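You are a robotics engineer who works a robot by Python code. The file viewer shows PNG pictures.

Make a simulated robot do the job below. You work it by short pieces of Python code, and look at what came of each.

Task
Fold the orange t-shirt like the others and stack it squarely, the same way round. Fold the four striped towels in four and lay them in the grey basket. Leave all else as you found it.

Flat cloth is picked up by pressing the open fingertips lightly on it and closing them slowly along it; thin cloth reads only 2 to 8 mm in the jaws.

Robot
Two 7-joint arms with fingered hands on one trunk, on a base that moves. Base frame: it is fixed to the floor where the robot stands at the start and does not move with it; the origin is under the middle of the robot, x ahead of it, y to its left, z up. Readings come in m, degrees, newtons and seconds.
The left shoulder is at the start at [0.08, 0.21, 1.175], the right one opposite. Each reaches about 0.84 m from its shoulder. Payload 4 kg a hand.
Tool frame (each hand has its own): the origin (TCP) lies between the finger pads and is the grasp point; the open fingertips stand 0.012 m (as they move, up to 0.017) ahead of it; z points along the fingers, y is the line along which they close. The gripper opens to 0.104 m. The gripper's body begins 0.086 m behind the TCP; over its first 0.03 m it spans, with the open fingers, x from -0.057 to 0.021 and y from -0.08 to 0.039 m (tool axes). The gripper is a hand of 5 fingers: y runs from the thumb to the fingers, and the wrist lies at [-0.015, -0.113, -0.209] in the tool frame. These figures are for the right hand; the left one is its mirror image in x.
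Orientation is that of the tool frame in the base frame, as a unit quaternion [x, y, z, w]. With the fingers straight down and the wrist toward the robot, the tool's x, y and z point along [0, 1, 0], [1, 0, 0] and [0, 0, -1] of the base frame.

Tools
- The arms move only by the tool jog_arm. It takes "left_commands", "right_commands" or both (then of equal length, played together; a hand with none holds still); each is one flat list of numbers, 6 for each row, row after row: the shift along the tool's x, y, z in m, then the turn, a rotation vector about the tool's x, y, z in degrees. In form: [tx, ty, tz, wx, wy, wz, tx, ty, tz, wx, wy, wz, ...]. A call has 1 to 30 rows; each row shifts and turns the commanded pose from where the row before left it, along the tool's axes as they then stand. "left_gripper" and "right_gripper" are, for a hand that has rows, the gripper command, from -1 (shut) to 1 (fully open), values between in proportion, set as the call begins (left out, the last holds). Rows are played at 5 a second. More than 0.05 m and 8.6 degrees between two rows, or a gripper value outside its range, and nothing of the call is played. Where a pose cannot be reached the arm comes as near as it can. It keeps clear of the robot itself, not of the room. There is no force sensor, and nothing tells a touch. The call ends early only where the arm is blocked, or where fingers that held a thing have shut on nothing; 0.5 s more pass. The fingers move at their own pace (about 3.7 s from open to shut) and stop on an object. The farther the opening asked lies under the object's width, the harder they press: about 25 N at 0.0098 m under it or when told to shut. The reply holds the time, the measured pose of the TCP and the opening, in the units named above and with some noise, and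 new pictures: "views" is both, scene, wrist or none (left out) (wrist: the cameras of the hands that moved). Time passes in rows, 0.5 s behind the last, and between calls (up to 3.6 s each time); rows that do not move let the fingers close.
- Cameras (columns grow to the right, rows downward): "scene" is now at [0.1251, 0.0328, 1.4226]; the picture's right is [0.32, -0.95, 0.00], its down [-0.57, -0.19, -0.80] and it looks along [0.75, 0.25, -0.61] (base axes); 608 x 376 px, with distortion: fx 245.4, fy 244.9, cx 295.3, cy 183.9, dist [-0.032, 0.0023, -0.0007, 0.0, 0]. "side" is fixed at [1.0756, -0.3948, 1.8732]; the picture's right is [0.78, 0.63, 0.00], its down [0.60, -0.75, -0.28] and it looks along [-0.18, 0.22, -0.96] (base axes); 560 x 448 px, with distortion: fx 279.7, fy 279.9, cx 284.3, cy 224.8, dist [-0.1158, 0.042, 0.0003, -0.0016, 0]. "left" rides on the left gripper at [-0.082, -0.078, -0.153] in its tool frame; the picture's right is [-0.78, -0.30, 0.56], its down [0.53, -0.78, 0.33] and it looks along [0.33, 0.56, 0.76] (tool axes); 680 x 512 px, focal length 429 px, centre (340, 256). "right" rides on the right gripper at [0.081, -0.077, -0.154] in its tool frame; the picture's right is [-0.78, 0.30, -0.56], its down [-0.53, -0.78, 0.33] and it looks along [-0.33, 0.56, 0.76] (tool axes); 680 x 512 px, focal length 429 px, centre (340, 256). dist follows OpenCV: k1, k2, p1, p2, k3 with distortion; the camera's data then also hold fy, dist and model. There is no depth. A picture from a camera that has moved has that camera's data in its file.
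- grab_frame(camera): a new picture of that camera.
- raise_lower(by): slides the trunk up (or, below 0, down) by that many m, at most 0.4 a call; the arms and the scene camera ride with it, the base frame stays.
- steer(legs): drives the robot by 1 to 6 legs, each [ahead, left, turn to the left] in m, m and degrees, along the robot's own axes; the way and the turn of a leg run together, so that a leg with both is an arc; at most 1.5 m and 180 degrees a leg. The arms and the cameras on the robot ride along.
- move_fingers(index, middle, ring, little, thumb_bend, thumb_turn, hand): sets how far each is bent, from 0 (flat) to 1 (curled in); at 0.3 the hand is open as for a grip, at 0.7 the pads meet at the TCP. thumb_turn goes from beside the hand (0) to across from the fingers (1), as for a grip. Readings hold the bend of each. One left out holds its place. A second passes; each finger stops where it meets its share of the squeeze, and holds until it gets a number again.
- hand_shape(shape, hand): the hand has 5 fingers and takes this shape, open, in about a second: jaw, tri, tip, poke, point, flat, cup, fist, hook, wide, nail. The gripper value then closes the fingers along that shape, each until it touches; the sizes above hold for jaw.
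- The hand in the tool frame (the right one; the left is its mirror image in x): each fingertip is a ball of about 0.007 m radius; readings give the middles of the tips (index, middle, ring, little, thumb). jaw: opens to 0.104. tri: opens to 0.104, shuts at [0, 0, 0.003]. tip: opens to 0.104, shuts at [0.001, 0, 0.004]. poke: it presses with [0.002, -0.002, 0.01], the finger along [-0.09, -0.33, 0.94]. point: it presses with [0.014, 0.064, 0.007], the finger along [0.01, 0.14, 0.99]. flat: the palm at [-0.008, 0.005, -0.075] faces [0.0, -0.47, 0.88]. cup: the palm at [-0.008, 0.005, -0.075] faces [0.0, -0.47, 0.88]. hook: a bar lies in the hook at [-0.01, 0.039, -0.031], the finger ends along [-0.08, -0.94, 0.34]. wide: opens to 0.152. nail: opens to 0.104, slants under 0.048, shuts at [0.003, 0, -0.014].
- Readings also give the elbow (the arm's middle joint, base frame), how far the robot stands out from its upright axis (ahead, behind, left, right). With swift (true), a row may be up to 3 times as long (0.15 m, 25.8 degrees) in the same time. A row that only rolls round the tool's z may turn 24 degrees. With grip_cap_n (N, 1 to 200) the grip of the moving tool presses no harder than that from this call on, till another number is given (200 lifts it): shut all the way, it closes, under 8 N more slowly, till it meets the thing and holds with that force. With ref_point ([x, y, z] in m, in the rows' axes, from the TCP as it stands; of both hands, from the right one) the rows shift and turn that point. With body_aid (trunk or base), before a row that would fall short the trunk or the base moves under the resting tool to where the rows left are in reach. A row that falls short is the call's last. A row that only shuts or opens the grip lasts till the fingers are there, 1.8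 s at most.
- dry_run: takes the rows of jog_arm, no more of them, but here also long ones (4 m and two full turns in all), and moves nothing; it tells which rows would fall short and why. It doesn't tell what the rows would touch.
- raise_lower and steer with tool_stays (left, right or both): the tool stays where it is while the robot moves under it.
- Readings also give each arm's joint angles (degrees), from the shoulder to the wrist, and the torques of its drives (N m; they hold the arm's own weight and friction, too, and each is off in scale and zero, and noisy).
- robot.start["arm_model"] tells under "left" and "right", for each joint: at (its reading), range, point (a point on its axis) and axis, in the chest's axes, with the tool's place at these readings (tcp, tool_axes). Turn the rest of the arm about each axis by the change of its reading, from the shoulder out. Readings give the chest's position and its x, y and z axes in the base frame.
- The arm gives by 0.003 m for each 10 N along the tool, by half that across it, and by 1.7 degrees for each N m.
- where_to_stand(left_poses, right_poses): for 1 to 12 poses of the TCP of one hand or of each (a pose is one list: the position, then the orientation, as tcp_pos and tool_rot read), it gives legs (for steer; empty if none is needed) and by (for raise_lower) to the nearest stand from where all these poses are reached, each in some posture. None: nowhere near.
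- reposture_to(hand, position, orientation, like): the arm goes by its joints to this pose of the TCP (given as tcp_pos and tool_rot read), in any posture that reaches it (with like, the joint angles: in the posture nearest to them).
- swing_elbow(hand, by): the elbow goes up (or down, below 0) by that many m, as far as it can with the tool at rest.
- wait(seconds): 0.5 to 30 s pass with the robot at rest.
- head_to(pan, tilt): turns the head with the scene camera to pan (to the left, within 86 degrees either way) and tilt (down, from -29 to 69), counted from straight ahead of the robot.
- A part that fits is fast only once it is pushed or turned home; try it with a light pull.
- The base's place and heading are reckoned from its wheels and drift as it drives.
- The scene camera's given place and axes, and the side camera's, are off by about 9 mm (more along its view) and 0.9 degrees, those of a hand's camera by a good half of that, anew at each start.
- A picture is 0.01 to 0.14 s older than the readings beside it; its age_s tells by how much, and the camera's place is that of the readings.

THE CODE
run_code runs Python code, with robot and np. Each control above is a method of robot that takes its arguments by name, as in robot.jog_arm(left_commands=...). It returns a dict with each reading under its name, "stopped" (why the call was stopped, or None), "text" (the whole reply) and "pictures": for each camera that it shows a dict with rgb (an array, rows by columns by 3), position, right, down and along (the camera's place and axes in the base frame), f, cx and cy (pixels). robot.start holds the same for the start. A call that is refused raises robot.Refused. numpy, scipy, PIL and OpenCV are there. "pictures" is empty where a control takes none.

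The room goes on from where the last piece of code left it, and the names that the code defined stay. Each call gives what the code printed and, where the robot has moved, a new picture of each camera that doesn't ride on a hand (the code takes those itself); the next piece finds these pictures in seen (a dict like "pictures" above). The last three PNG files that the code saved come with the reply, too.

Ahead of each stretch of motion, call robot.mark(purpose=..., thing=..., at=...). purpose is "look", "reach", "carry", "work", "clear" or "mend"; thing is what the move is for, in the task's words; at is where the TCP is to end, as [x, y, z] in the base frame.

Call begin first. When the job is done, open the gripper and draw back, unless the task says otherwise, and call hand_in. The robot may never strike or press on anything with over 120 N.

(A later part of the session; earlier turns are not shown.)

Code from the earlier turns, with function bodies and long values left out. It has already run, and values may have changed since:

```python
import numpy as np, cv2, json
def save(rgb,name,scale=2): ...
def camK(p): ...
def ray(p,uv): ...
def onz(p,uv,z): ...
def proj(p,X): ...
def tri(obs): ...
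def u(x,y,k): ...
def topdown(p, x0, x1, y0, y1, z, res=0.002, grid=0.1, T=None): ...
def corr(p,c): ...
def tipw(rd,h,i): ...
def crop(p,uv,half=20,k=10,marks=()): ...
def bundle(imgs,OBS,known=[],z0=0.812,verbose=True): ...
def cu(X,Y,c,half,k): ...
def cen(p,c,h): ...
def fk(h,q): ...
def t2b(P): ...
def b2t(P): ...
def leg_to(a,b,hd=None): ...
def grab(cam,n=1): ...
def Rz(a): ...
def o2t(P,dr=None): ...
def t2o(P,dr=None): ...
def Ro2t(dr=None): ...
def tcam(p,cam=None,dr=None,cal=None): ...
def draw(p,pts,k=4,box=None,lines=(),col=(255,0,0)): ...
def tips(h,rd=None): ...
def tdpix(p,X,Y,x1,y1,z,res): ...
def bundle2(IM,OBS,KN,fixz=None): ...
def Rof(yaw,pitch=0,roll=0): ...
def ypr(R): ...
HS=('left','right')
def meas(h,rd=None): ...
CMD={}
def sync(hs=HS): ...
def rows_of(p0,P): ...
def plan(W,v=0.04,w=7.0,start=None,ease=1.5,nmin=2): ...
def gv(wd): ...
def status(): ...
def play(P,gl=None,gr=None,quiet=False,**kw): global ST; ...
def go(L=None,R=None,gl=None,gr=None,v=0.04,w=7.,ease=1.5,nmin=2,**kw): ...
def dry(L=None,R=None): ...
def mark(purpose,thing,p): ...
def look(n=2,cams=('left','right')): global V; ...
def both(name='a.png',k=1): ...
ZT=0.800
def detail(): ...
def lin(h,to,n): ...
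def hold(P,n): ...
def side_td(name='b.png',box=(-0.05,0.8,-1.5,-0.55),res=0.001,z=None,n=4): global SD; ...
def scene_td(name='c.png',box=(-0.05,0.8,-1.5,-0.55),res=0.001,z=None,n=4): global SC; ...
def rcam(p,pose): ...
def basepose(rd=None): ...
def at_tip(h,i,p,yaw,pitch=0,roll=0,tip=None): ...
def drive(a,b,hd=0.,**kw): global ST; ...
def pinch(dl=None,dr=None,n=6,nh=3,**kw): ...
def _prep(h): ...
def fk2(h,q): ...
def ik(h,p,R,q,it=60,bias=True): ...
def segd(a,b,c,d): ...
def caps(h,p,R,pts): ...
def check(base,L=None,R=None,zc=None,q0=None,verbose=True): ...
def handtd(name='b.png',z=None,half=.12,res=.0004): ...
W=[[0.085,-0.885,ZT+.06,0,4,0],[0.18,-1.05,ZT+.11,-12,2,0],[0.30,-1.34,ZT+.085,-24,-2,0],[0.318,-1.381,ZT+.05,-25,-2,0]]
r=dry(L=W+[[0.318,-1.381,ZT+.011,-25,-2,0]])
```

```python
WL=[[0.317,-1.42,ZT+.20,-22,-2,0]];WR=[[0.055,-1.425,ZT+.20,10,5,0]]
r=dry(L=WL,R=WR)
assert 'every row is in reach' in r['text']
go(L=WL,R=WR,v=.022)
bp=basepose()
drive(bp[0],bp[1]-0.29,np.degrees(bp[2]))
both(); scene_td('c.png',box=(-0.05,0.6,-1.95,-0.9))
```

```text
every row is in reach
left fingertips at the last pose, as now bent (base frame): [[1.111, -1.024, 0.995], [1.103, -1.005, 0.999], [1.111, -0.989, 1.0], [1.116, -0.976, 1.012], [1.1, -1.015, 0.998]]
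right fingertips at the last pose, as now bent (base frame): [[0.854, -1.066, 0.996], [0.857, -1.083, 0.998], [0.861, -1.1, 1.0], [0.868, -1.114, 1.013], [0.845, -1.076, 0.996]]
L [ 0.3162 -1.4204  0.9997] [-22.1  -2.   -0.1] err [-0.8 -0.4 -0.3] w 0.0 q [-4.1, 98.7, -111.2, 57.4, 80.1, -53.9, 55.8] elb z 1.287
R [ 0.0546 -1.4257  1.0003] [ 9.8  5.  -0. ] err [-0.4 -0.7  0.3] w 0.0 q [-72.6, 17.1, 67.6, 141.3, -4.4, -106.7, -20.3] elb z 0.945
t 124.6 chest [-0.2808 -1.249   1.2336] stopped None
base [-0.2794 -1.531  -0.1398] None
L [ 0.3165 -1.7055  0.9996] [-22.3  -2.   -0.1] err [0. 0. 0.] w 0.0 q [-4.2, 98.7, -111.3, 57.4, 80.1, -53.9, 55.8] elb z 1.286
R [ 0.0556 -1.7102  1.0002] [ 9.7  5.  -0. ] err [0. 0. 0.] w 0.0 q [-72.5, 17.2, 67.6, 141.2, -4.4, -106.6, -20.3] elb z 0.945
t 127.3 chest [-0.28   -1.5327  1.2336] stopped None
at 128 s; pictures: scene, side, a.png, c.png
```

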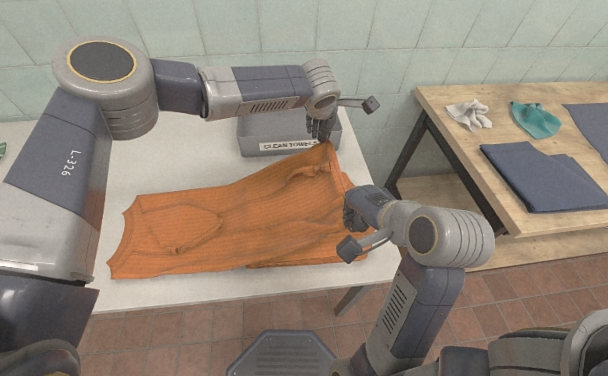

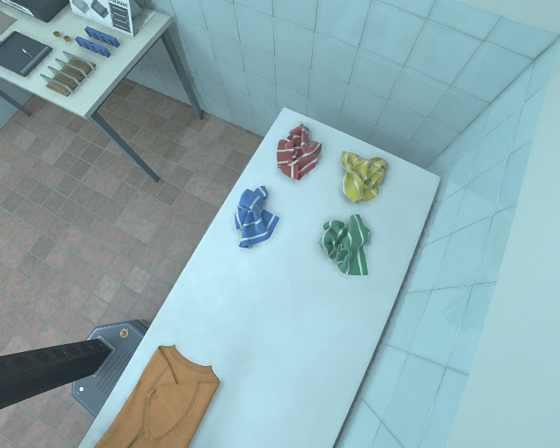

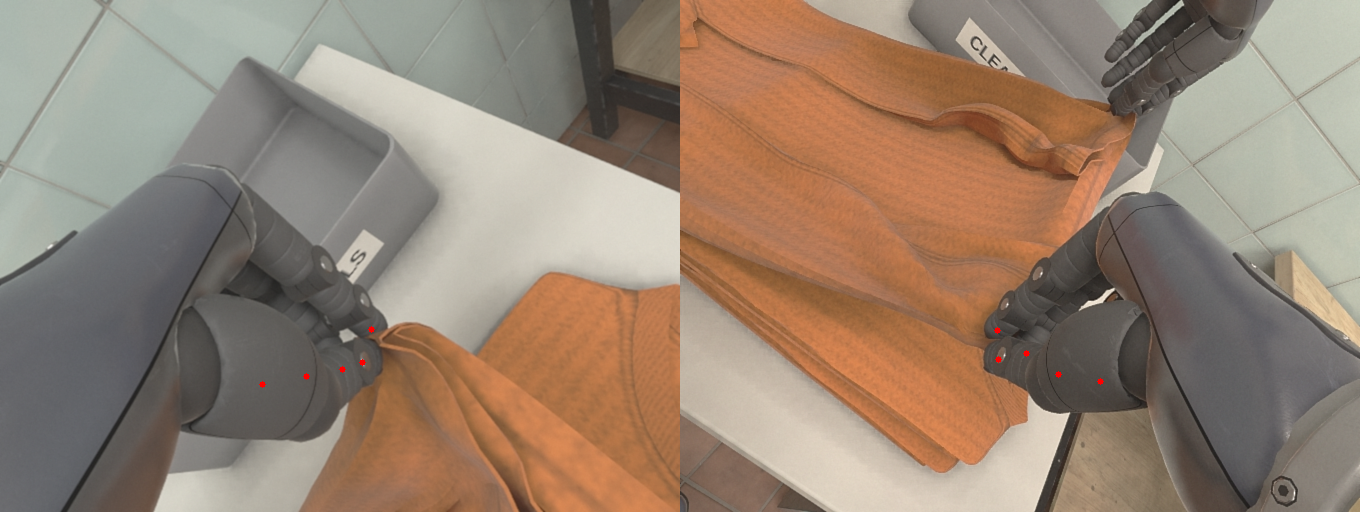

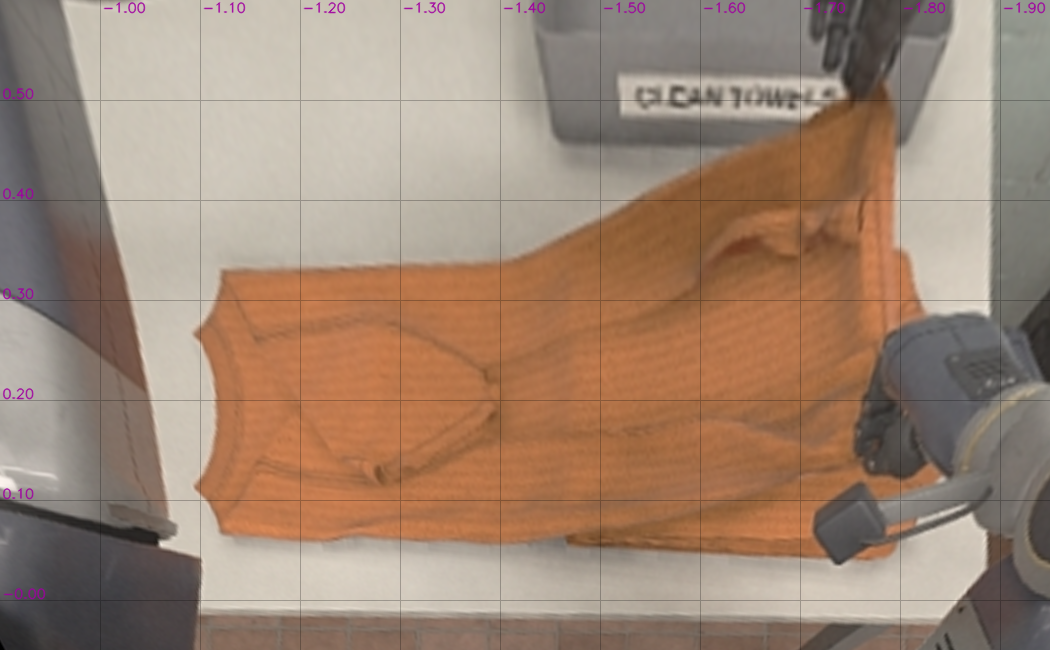

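```python
print(tri([(V['left'],(547,272)),(SC,tdpix(SC,908,250,0.6,-0.9,ZT+.004,.001))]))
for z in (0.83,0.838,0.845):
    print(z,'far-right',onz(V['left'],(547,272),z),'near-right',onz(V['right'],(295,464),z),'collar near',onz(V['right'],(347,423),z))
print('table NR edge',onz(V['left'],(320,44),ZT),onz(V['right'],(356,511),ZT))
save(np.hstack([topdown(V[h],-0.02,0.5,-1.95,-1.4,0.838,res=.0007,grid=.05) for h in HS]),'a.png',1)
```

```text
(array([ 0.3267, -1.7949,  0.8341]), [0.0017, 0.0017])
0.83 far-right [ 0.3287 -1.7939  0.83  ] near-right [ 0.0616 -1.7998  0.83  ] collar near [ 0.1157 -1.8288  0.83  ]
0.838 far-right [ 0.3263 -1.7928  0.838 ] near-right [ 0.0589 -1.796   0.838 ] collar near [ 0.1117 -1.8243  0.838 ]
0.845 far-right [ 0.3242 -1.7918  0.845 ] near-right [ 0.0566 -1.7927  0.845 ] collar near [ 0.1082 -1.8204  0.845 ]
table NR edge [ 0.7591 -1.8968  0.8   ] [ 0.07   -1.8878  0.8   ]
at 128 s; pictures: a.png
```

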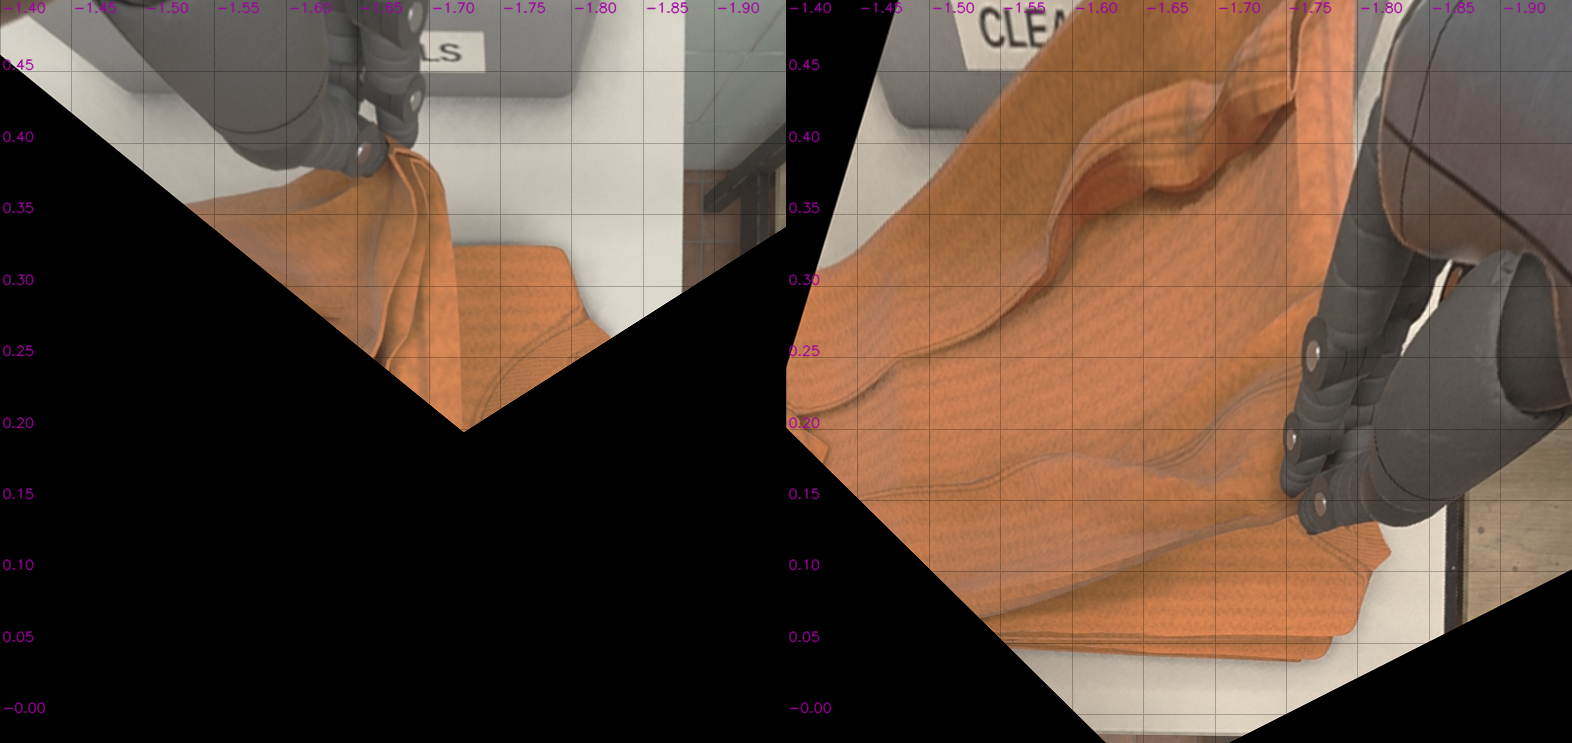

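```python
WL=[[0.319,-1.745,ZT+.135,-22,-2,0],[0.321,-1.768,ZT+.066,-22,-2,0]];WR=[[0.058,-1.749,ZT+.135,10,5,0],[0.06,-1.772,ZT+.066,10,5,0]]
r=dry(L=WL,R=WR)
assert 'every row is in reach' in r['text']
go(L=WL,R=WR,v=[.02,.014])
both(); scene_td('c.png',box=(-0.05,0.6,-1.95,-0.9),z=0.845)
save(np.hstack([topdown(V[h],-0.02,0.5,-1.95,-1.4,0.842,res=.0007,grid=.05) for h in HS]),'b.png',1)
```

```text
every row is in reach
left fingertips at the last pose, as now bent (base frame): [[1.185, -1.363, 0.86], [1.177, -1.345, 0.865], [1.185, -1.329, 0.866], [1.19, -1.316, 0.878], [1.174, -1.354, 0.864]]
right fingertips at the last pose, as now bent (base frame): [[0.927, -1.404, 0.862], [0.931, -1.421, 0.863], [0.935, -1.438, 0.866], [0.942, -1.452, 0.878], [0.918, -1.414, 0.861]]
L [ 0.3219 -1.7681  0.8657] [-21.8  -1.7   0.1] err [ 0.9 -0.1 -0.3] w 0.0 q [-22.2, 79.2, -111.8, 27.9, 75.5, -44.2, 51.9] elb z 1.185
R [ 0.0596 -1.7722  0.8656] [9.8 5.1 0. ] err [-0.4 -0.2 -0.4] w 0.0 q [-59.5, -33.0, 49.6, 125.0, 22.9, -58.9, 3.0] elb z 0.99
t 130.2 chest [-0.2805 -1.5336  1.2339] stopped None
at 136 s; pictures: scene, side, a.png, c.png, b.png
```

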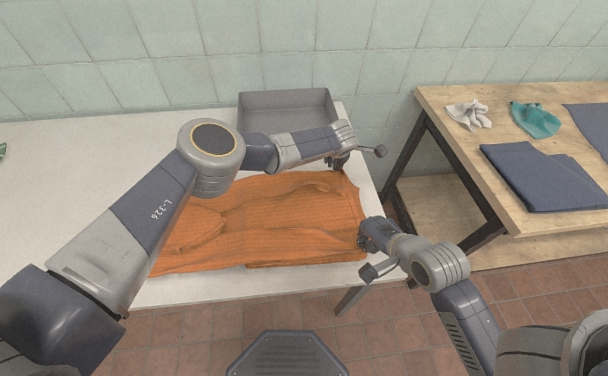

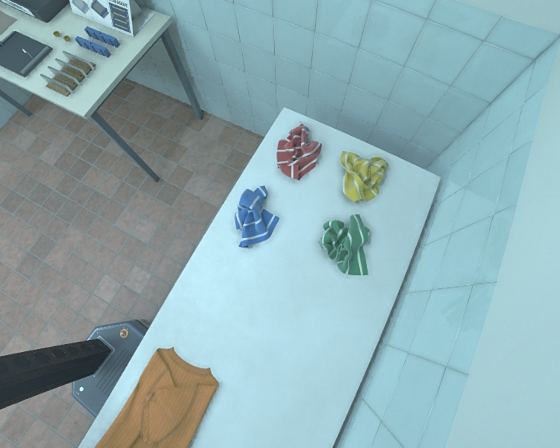

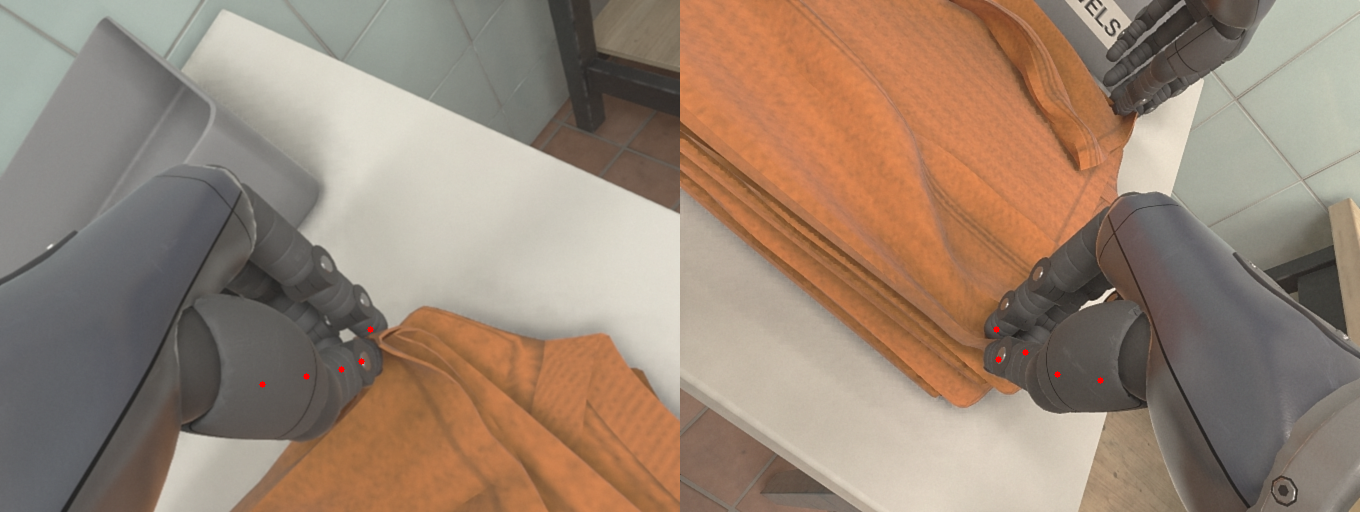

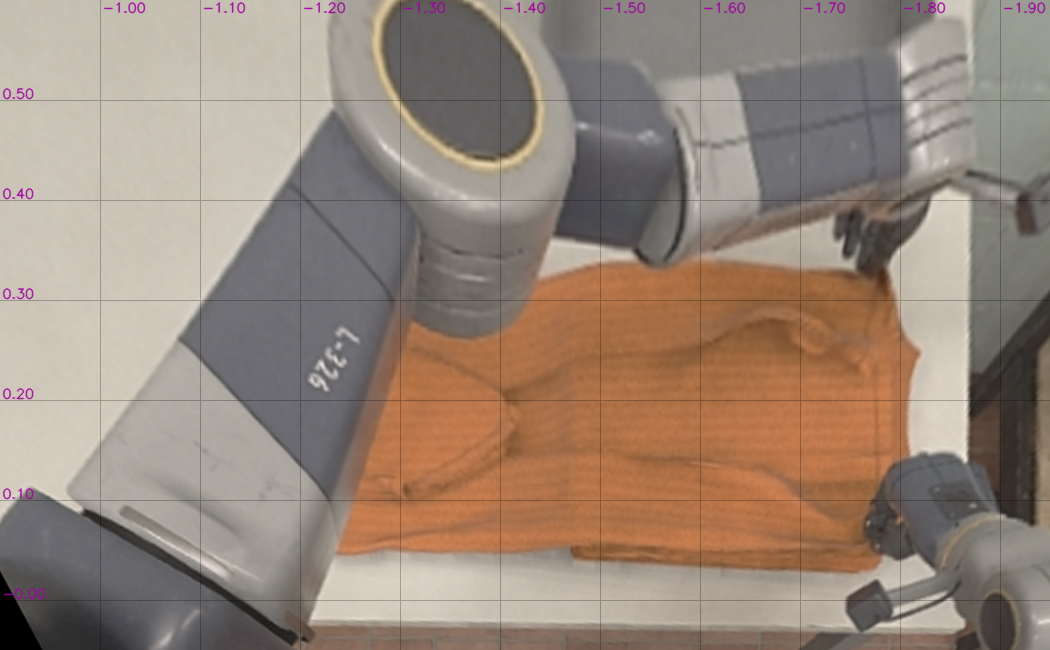

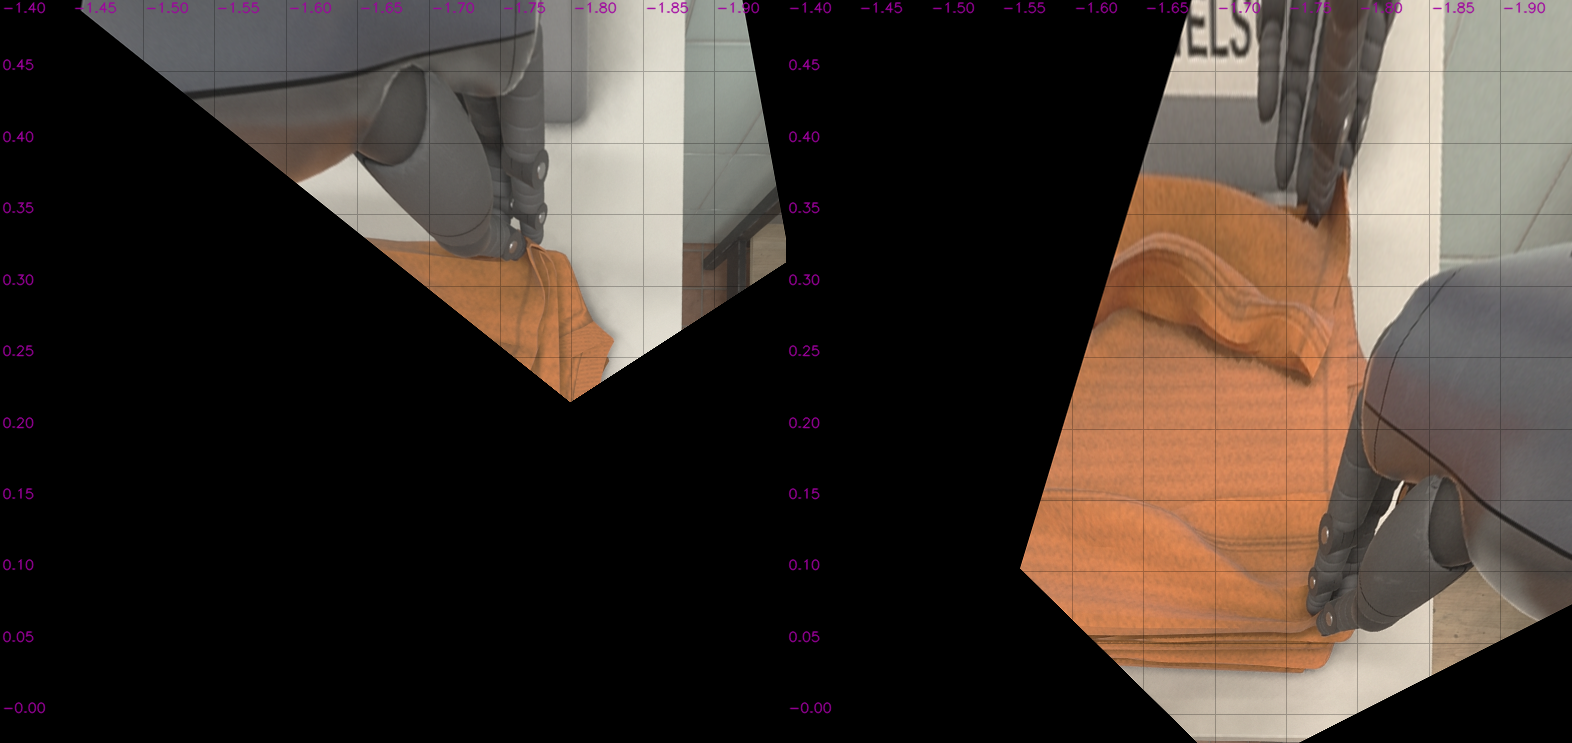

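```python
mark("clear","orange t-shirt",[0.321,-1.74,ZT+.13])
PL=hold(lin('left',[0.321,-1.771,ZT+.059,-22,-2,0],2),3);PR=hold(lin('right',[0.06,-1.775,ZT+.059,10,5,0],2),3)
P=plan({'left':[[0.321,-1.768,ZT+.09,-22,-2,0],[0.321,-1.70,ZT+.135,-20,-2,0]],'right':[[0.06,-1.772,ZT+.09,10,5,0],[0.065,-1.70,ZT+.135,12,5,0]]},v=[.015,.03],start={'left':PL[-1],'right':PR[-1]})
play({'left':np.vstack([PL,P['left']]),'right':np.vstack([PR,P['right']])},gl=.029,gr=.029)
both(); scene_td('c.png',box=(-0.05,0.6,-1.95,-0.9),z=0.845)
z=ZT+.012
for base in [(-.28,-1.25,-8),(-.28,-1.15,-8),(-.3,-1.3,-15)]:
    print(base); check(base,[[.32,-1.16,z,-15,0,0],[.32,-1.3,z+.25,-15,0,10]],[[.072,-1.16,z,12,0,-20],[.072,-1.3,z+.25,12,0,0]])
for base in [(-.3,-1.62,-15),(-.3,-1.68,-20)]:
    print(base); check(base,[[.32,-1.65,z+.22,-15,0,15],[.32,-1.775,z+.065,-15,0,35]],[[.072,-1.65,z+.22,12,0,15],[.072,-1.775,z+.065,12,0,45]])
```

```text
L [ 0.3205 -1.6992  0.935 ] [-19.9  -2.    0. ] err [-0.5  0.8 -0. ] w 0.0295 q [-5.4, 92.3, -115.7, 55.0, 74.8, -48.9, 61.8] elb z 1.254
R [ 0.0643 -1.6997  0.9354] [12.   4.9  0.1] err [-0.7  0.3  0.4] w 0.0295 q [-75.9, -15.3, 57.8, 134.3, 10.0, -83.3, 7.0] elb z 0.947
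t 139.4 chest [-0.2802 -1.5333  1.2336] stopped None
(-0.28, -1.25, -8)
0 l err 0.000 lim j6  55 d 0.45 elbz 0.97 body 0.38 | r err 0.000 lim j6  26 d 0.45 elbz 0.95 body 0.18 | gap -0.007
1 l err 0.000 lim j6  19 d 0.45 elbz 1.12 body 0.33 | r err 0.000 lim j6  14 d 0.24 elbz 1.07 body 0.10 | gap 0.063
(-0.28, -1.15, -8)
0 l err 0.000 lim j6  55 d 0.47 elbz 0.98 body 0.39 | r err 0.000 lim j6  30 d 0.37 elbz 0.93 body 0.19 | gap 0.042
1 l err 0.000 lim j6  21 d 0.51 elbz 1.11 body 0.35 | r err 0.000 lim j4  14 d 0.20 elbz 1.14 body 0.11 | gap 0.049
(-0.3, -1.3, -15)
0 l err 0.000 lim j6  55 d 0.44 elbz 0.97 body 0.37 | r err 0.000 lim j6  31 d 0.51 elbz 0.98 body 0.17 | gap -0.032
1 l err 0.000 lim j6  21 d 0.42 elbz 1.14 body 0.33 | r err 0.000 lim j6   7 d 0.31 elbz 1.02 body 0.11 | gap 0.068
(-0.3, -1.62, -15)
0 l err 0.000 lim j6  24 d 0.43 elbz 1.15 body 0.34 | r err 0.000 lim j6   6 d 0.28 elbz 0.97 body 0.15 | gap 0.076
1 l err 0.000 lim j4  27 d 0.57 elbz 1.07 body 0.41 | r err 0.000 lim j6  28 d 0.37 elbz 0.93 body 0.30 | gap 0.058
(-0.3, -1.68, -20)
0 l err 0.000 lim j6  25 d 0.39 elbz 1.16 body 0.31 | r err 0.000 lim j6  11 d 0.32 elbz 0.98 body 0.13 | gap 0.076
1 l err 0.000 lim j6  29 d 0.51 elbz 1.01 body 0.40 | r err 0.000 lim j6  38 d 0.37 elbz 0.93 body 0.29 | gap 0.049
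at 139 s; pictures: scene, side, a.png, c.png
```

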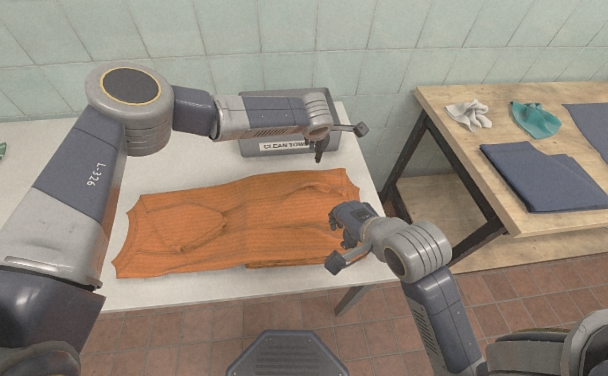

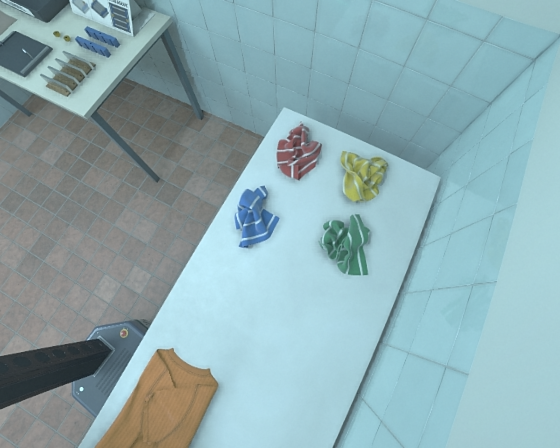

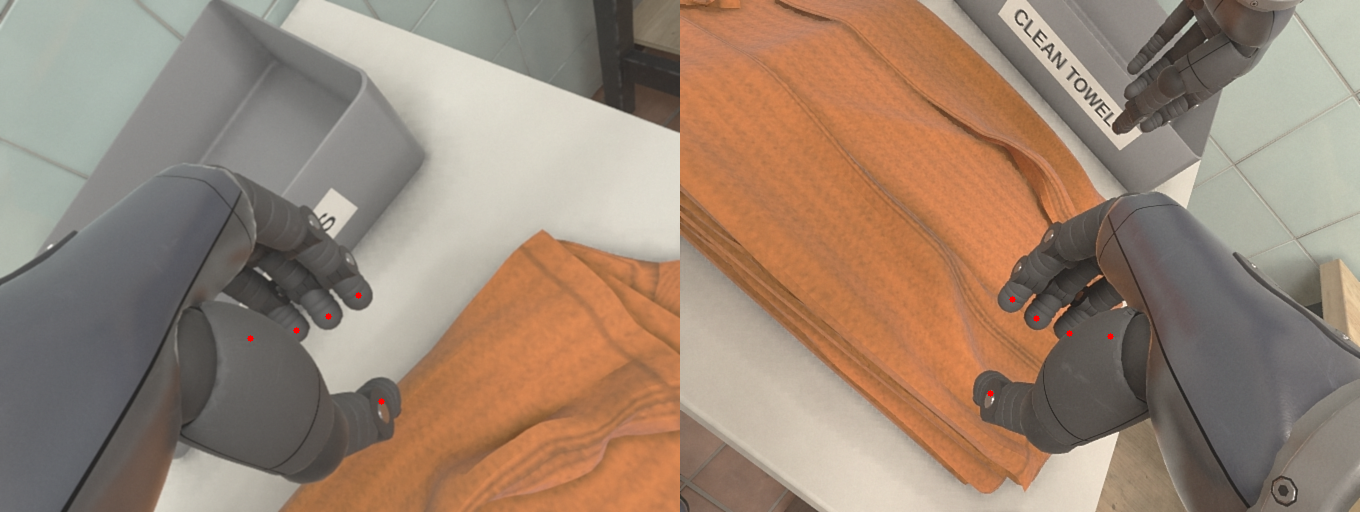

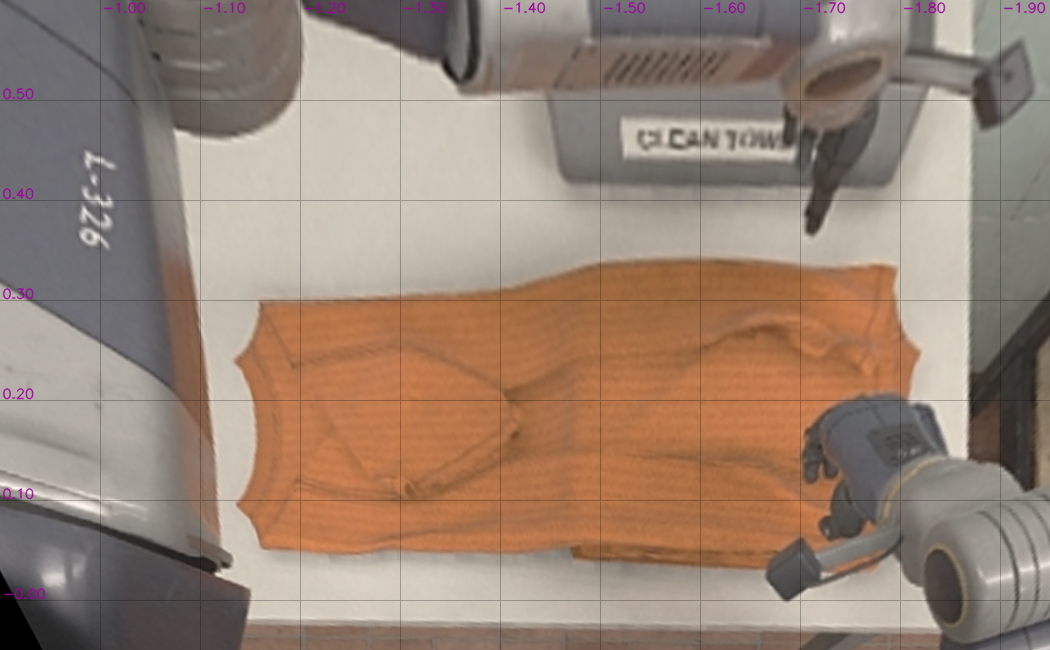

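```python
mark("reach","orange t-shirt",[0.32,-1.16,ZT+.012])
drive(-0.28,-1.17,-8)
scene_td('c.png',box=(-0.05,0.6,-1.95,-0.9)); side_td('b.png',box=(-0.05,0.6,-1.5,-0.9))
WL=[[0.321,-1.20,ZT+.09,-12,-2,0],[0.321,-1.163,ZT+.05,-8,-2,0]];WR=[[0.07,-1.20,ZT+.09,12,5,-8],[0.072,-1.163,ZT+.05,10,5,-12]]
r=dry(L=WL+[[0.321,-1.163,ZT+.012,-8,-2,0],[0.321,-1.285,ZT+.23,-12,0,10]],R=WR+[[0.072,-1.163,ZT+.012,10,5,-12],[0.072,-1.285,ZT+.23,12,5,10]])
if 'every row is in reach' in r['text']:
    go(L=WL,R=WR,v=[.03,.02])
    both(); handtd('c.png')
```

```text
base [-0.2816 -1.1817 -0.1415] None
L [ 0.3203 -1.3522  0.9343] [-20.3  -2.    0.1] err [0. 0. 0.] w 0.0295 q [-5.6, 92.2, -115.6, 54.7, 74.9, -48.9, 61.5] elb z 1.254
R [ 0.0648 -1.3516  0.9345] [11.7  4.9  0.1] err [0. 0. 0.] w 0.0295 q [-75.8, -15.3, 58.0, 134.2, 10.3, -83.2, 6.7] elb z 0.947
t 141.8 chest [-0.2797 -1.1834  1.2336] stopped None
every row is in reach
left fingertips at the last pose, as now bent (base frame): [[1.105, -0.886, 1.025], [1.105, -0.87, 1.028], [1.105, -0.855, 1.035], [1.107, -0.841, 1.049], [1.06, -0.88, 1.027]]
right fingertips at the last pose, as now bent (base frame): [[0.857, -0.916, 1.03], [0.863, -0.932, 1.027], [0.87, -0.947, 1.028], [0.878, -0.962, 1.037], [0.818, -0.939, 1.026]]
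L [ 0.3206 -1.1611  0.8499] [-8.  -2.  -0.2] err [-0.4  1.9 -0.1] w 0.0295 q [19.4, 88.8, -126.1, 75.4, 54.5, -41.2, 84.4] elb z 1.24
R [ 0.072 -1.162  0.85 ] [  9.8   4.9 -12.1] err [-0.  1. -0.] w 0.0295 q [-88.6, 7.9, 27.9, 101.4, -39.0, -82.0, 34.8] elb z 0.935
t 145.0 chest [-0.2798 -1.1793  1.2341] stopped None
at 145 s; pictures: scene, side, b.png, a.png, c.png
```

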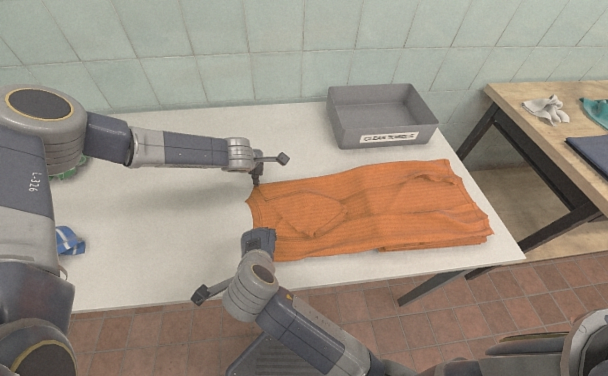

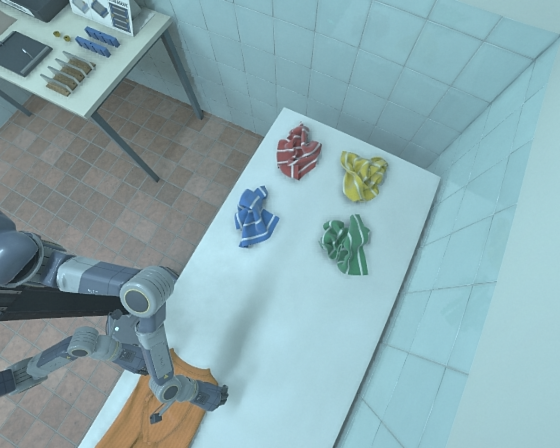

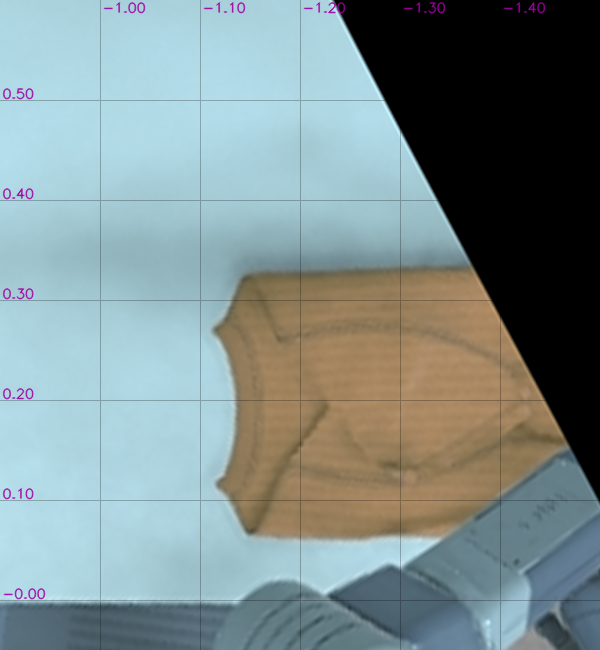

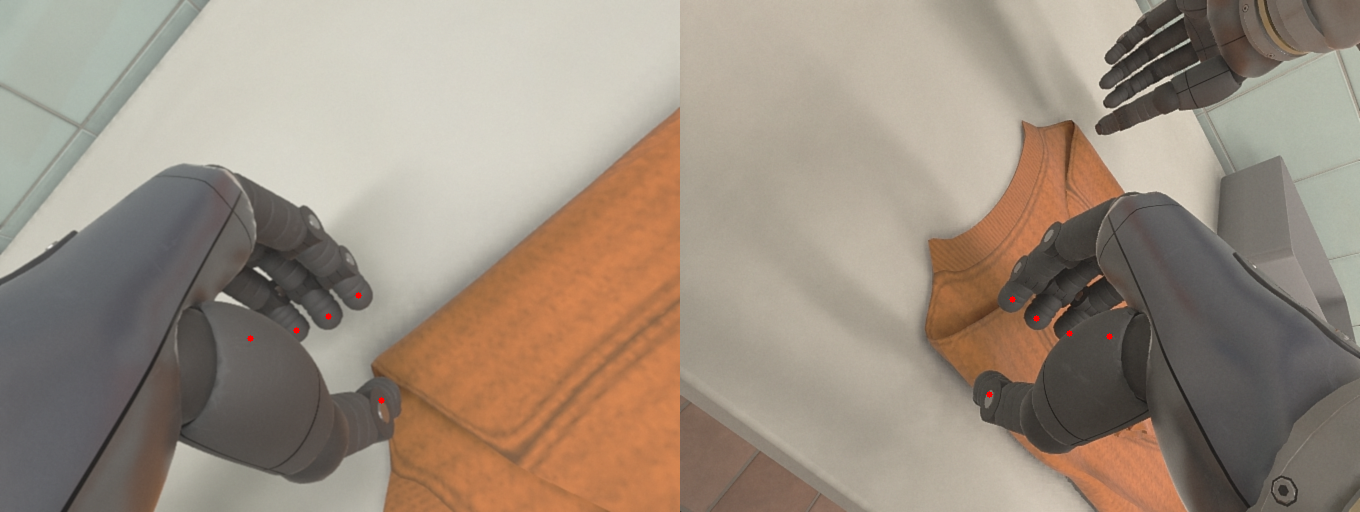

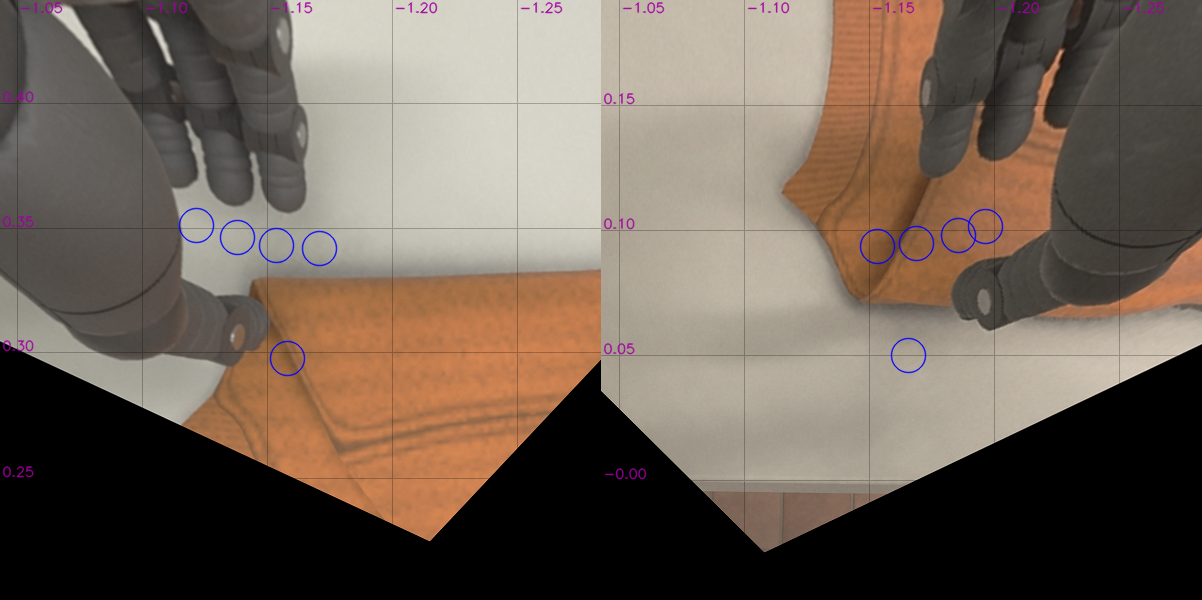

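```python
go(L=[[0.321,-1.167,ZT+.03,-8,-2,0],[0.321,-1.168,ZT+.011,-8,-2,0]],R=[[0.079,-1.170,ZT+.03,6,5,-8],[0.08,-1.171,ZT+.0115,6,5,-8]],v=[.01,.008])
pinch(-.004,.002,n=4)
both('b.png')
mark("work","orange t-shirt",[0.318,-1.775,ZT+.075])
go(L=[[0.318,-1.172,ZT+.05,-8,-2,0],[0.319,-1.19,ZT+.10,-9,-2,0]],R=[[0.08,-1.175,ZT+.05,6,5,-8],[0.078,-1.193,ZT+.10,7,5,-6]],v=.016)
both()
```

```text
L [ 0.3205 -1.1667  0.8128] [-8.1 -2.  -0.2] err [-0.5  1.3  1.8] w 0.0295 q [18.7, 81.0, -123.5, 70.2, 48.8, -41.6, 83.3] elb z 1.197
R [ 0.0792 -1.1693  0.8147] [ 6.1  5.  -8.3] err [-0.8  1.7  3.2] w 0.0297 q [-88.7, 4.8, 30.4, 97.7, -36.8, -75.8, 42.2] elb z 0.933
t 146.9 chest [-0.281  -1.1792  1.2331] stopped None
L [ 0.3169 -1.1666  0.8133] [-8.1 -1.9 -0.2] err [-0.2  0.8  2.3] w 0.0 q [19.2, 81.1, -123.5, 71.3, 47.9, -42.0, 84.2] elb z 1.197
R [ 0.0814 -1.1694  0.8149] [ 5.9  5.2 -8.4] err [-0.6  1.4  3.4] w 0.0 q [-88.5, 5.1, 30.5, 97.4, -37.0, -75.7, 42.0] elb z 0.933
t 150.0 chest [-0.281  -1.1794  1.2329] stopped None
L [ 0.3182 -1.1882  0.8998] [-8.9 -2.  -0.2] err [-0.8  1.8 -0.2] w 0.0 q [18.8, 92.5, -118.6, 78.0, 59.9, -48.1, 78.6] elb z 1.255
R [ 0.0779 -1.1915  0.9009] [ 7.   5.  -6.4] err [-0.1  1.5  0.9] w 0.0 q [-85.4, 8.2, 31.3, 113.2, -33.2, -87.3, 27.9] elb z 0.933
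t 152.1 chest [-0.2797 -1.1791  1.2321] stopped None
at 154 s; pictures: scene, side, b.png, a.png
```

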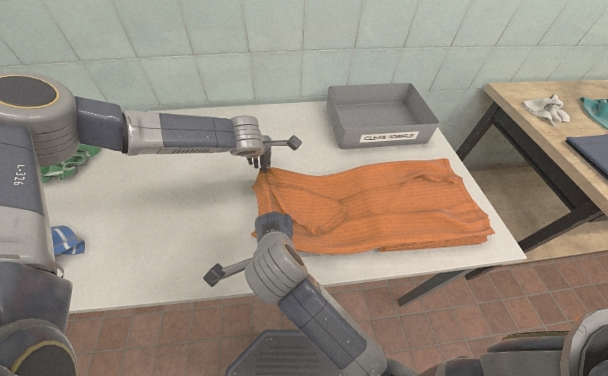

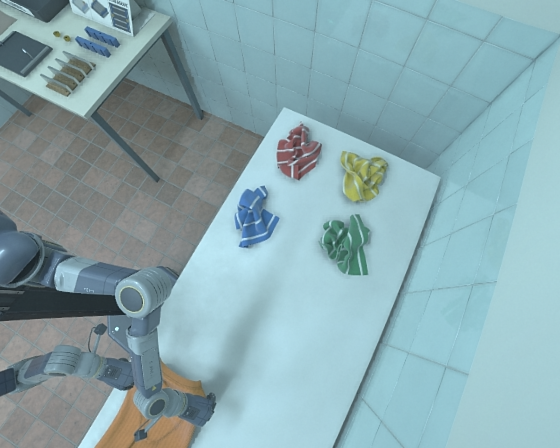

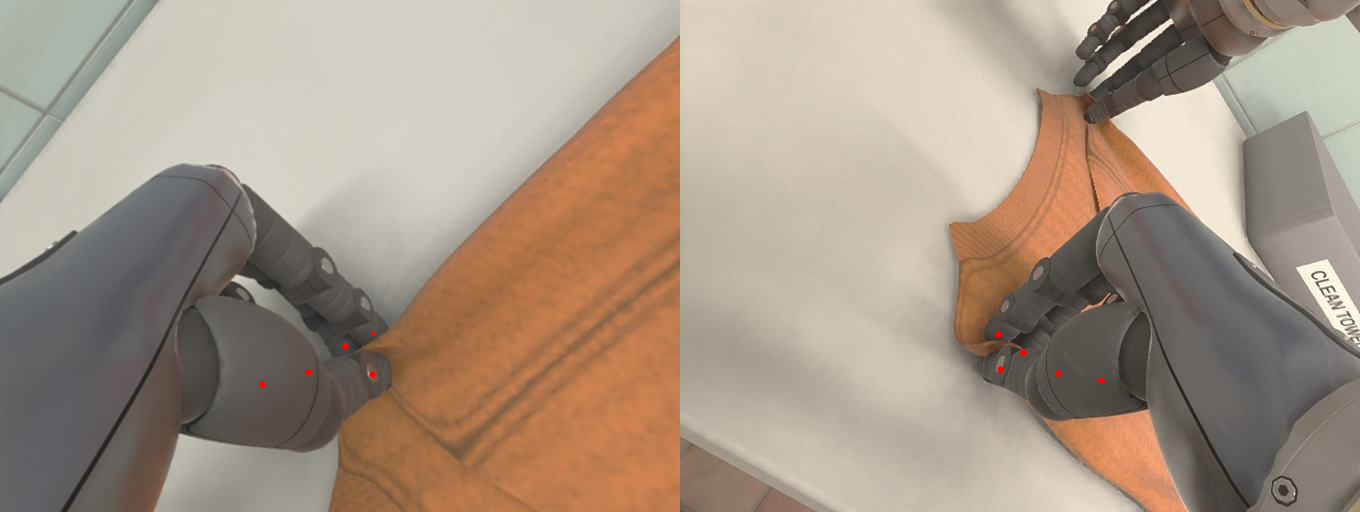

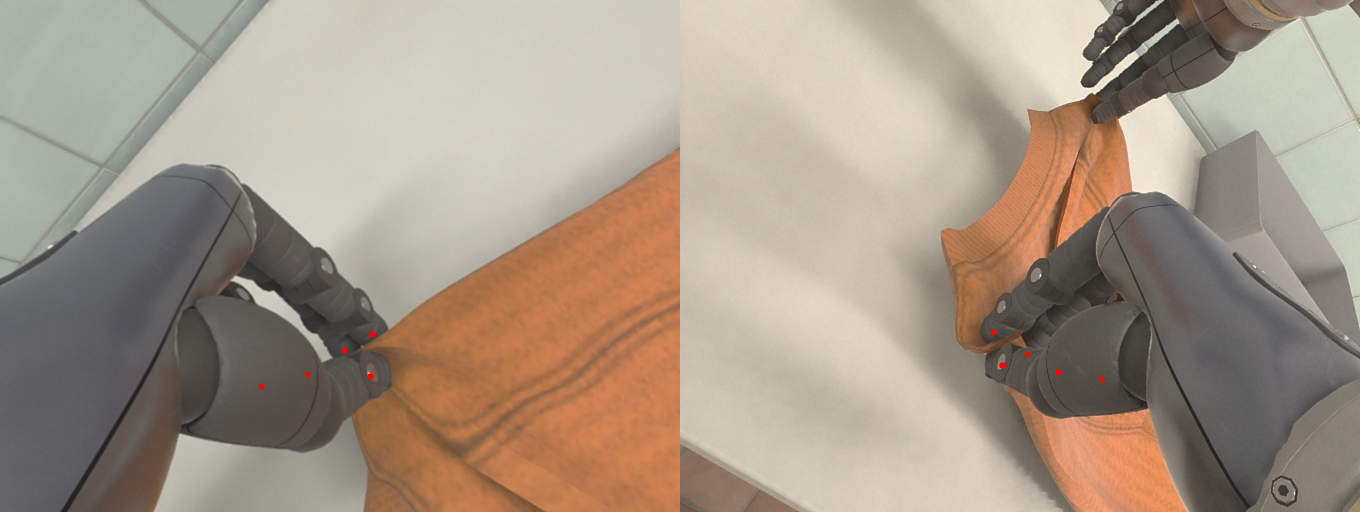

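```python
WL=[[0.320,-1.24,ZT+.18,-10,-1,4],[0.320,-1.315,ZT+.245,-10,0,12]];WR=[[0.076,-1.243,ZT+.18,8,5,6],[0.075,-1.318,ZT+.245,8,5,22]]
r=dry(L=WL,R=WR)
assert 'every row is in reach' in r['text']
go(L=WL,R=WR,v=.022)
both('b.png')
bp=basepose()
drive(bp[0],bp[1]-0.345,np.degrees(bp[2]))
both(); scene_td('c.png',box=(-0.05,0.6,-1.95,-1.1),z=0.845)
```

```text
every row is in reach
left fingertips at the last pose, as now bent (base frame): [[1.091, -0.916, 1.04], [1.091, -0.902, 1.042], [1.087, -0.884, 1.051], [1.089, -0.871, 1.066], [1.076, -0.91, 1.042]]
right fingertips at the last pose, as now bent (base frame): [[0.848, -0.953, 1.045], [0.854, -0.97, 1.037], [0.858, -0.986, 1.034], [0.865, -1.004, 1.042], [0.84, -0.965, 1.041]]
L [ 0.3198 -1.3125  1.0451] [-10.   -0.2  11.7] err [-0.2  2.5  0.1] w 0.0 q [-6.8, 103.9, -110.9, 58.3, 74.2, -72.3, 64.2] elb z 1.313
R [ 0.0751 -1.3168  1.0457] [ 7.9  4.9 21.9] err [0.1 1.2 0.7] w 0.0 q [-16.9, 20.5, 18.3, 135.3, 25.7, -115.2, 7.9] elb z 0.946
t 157.5 chest [-0.2795 -1.1804  1.2339] stopped None
base [-0.2817 -1.5235 -0.1415] None
L [ 0.3221 -1.6529  1.0451] [-9.9 -0.2 11.7] err [0. 0. 0.] w 0.0 q [-6.9, 103.9, -110.9, 58.2, 74.2, -72.3, 64.2] elb z 1.313
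R [ 0.0769 -1.6568  1.0454] [ 7.9  4.9 21.9] err [0. 0. 0.] w 0.0 q [-17.0, 20.3, 18.3, 135.4, 25.7, -115.2, 7.9] elb z 0.946
t 160.6 chest [-0.2773 -1.5211  1.2339] stopped None
at 163 s; pictures: scene, side, b.png, a.png, c.png
```

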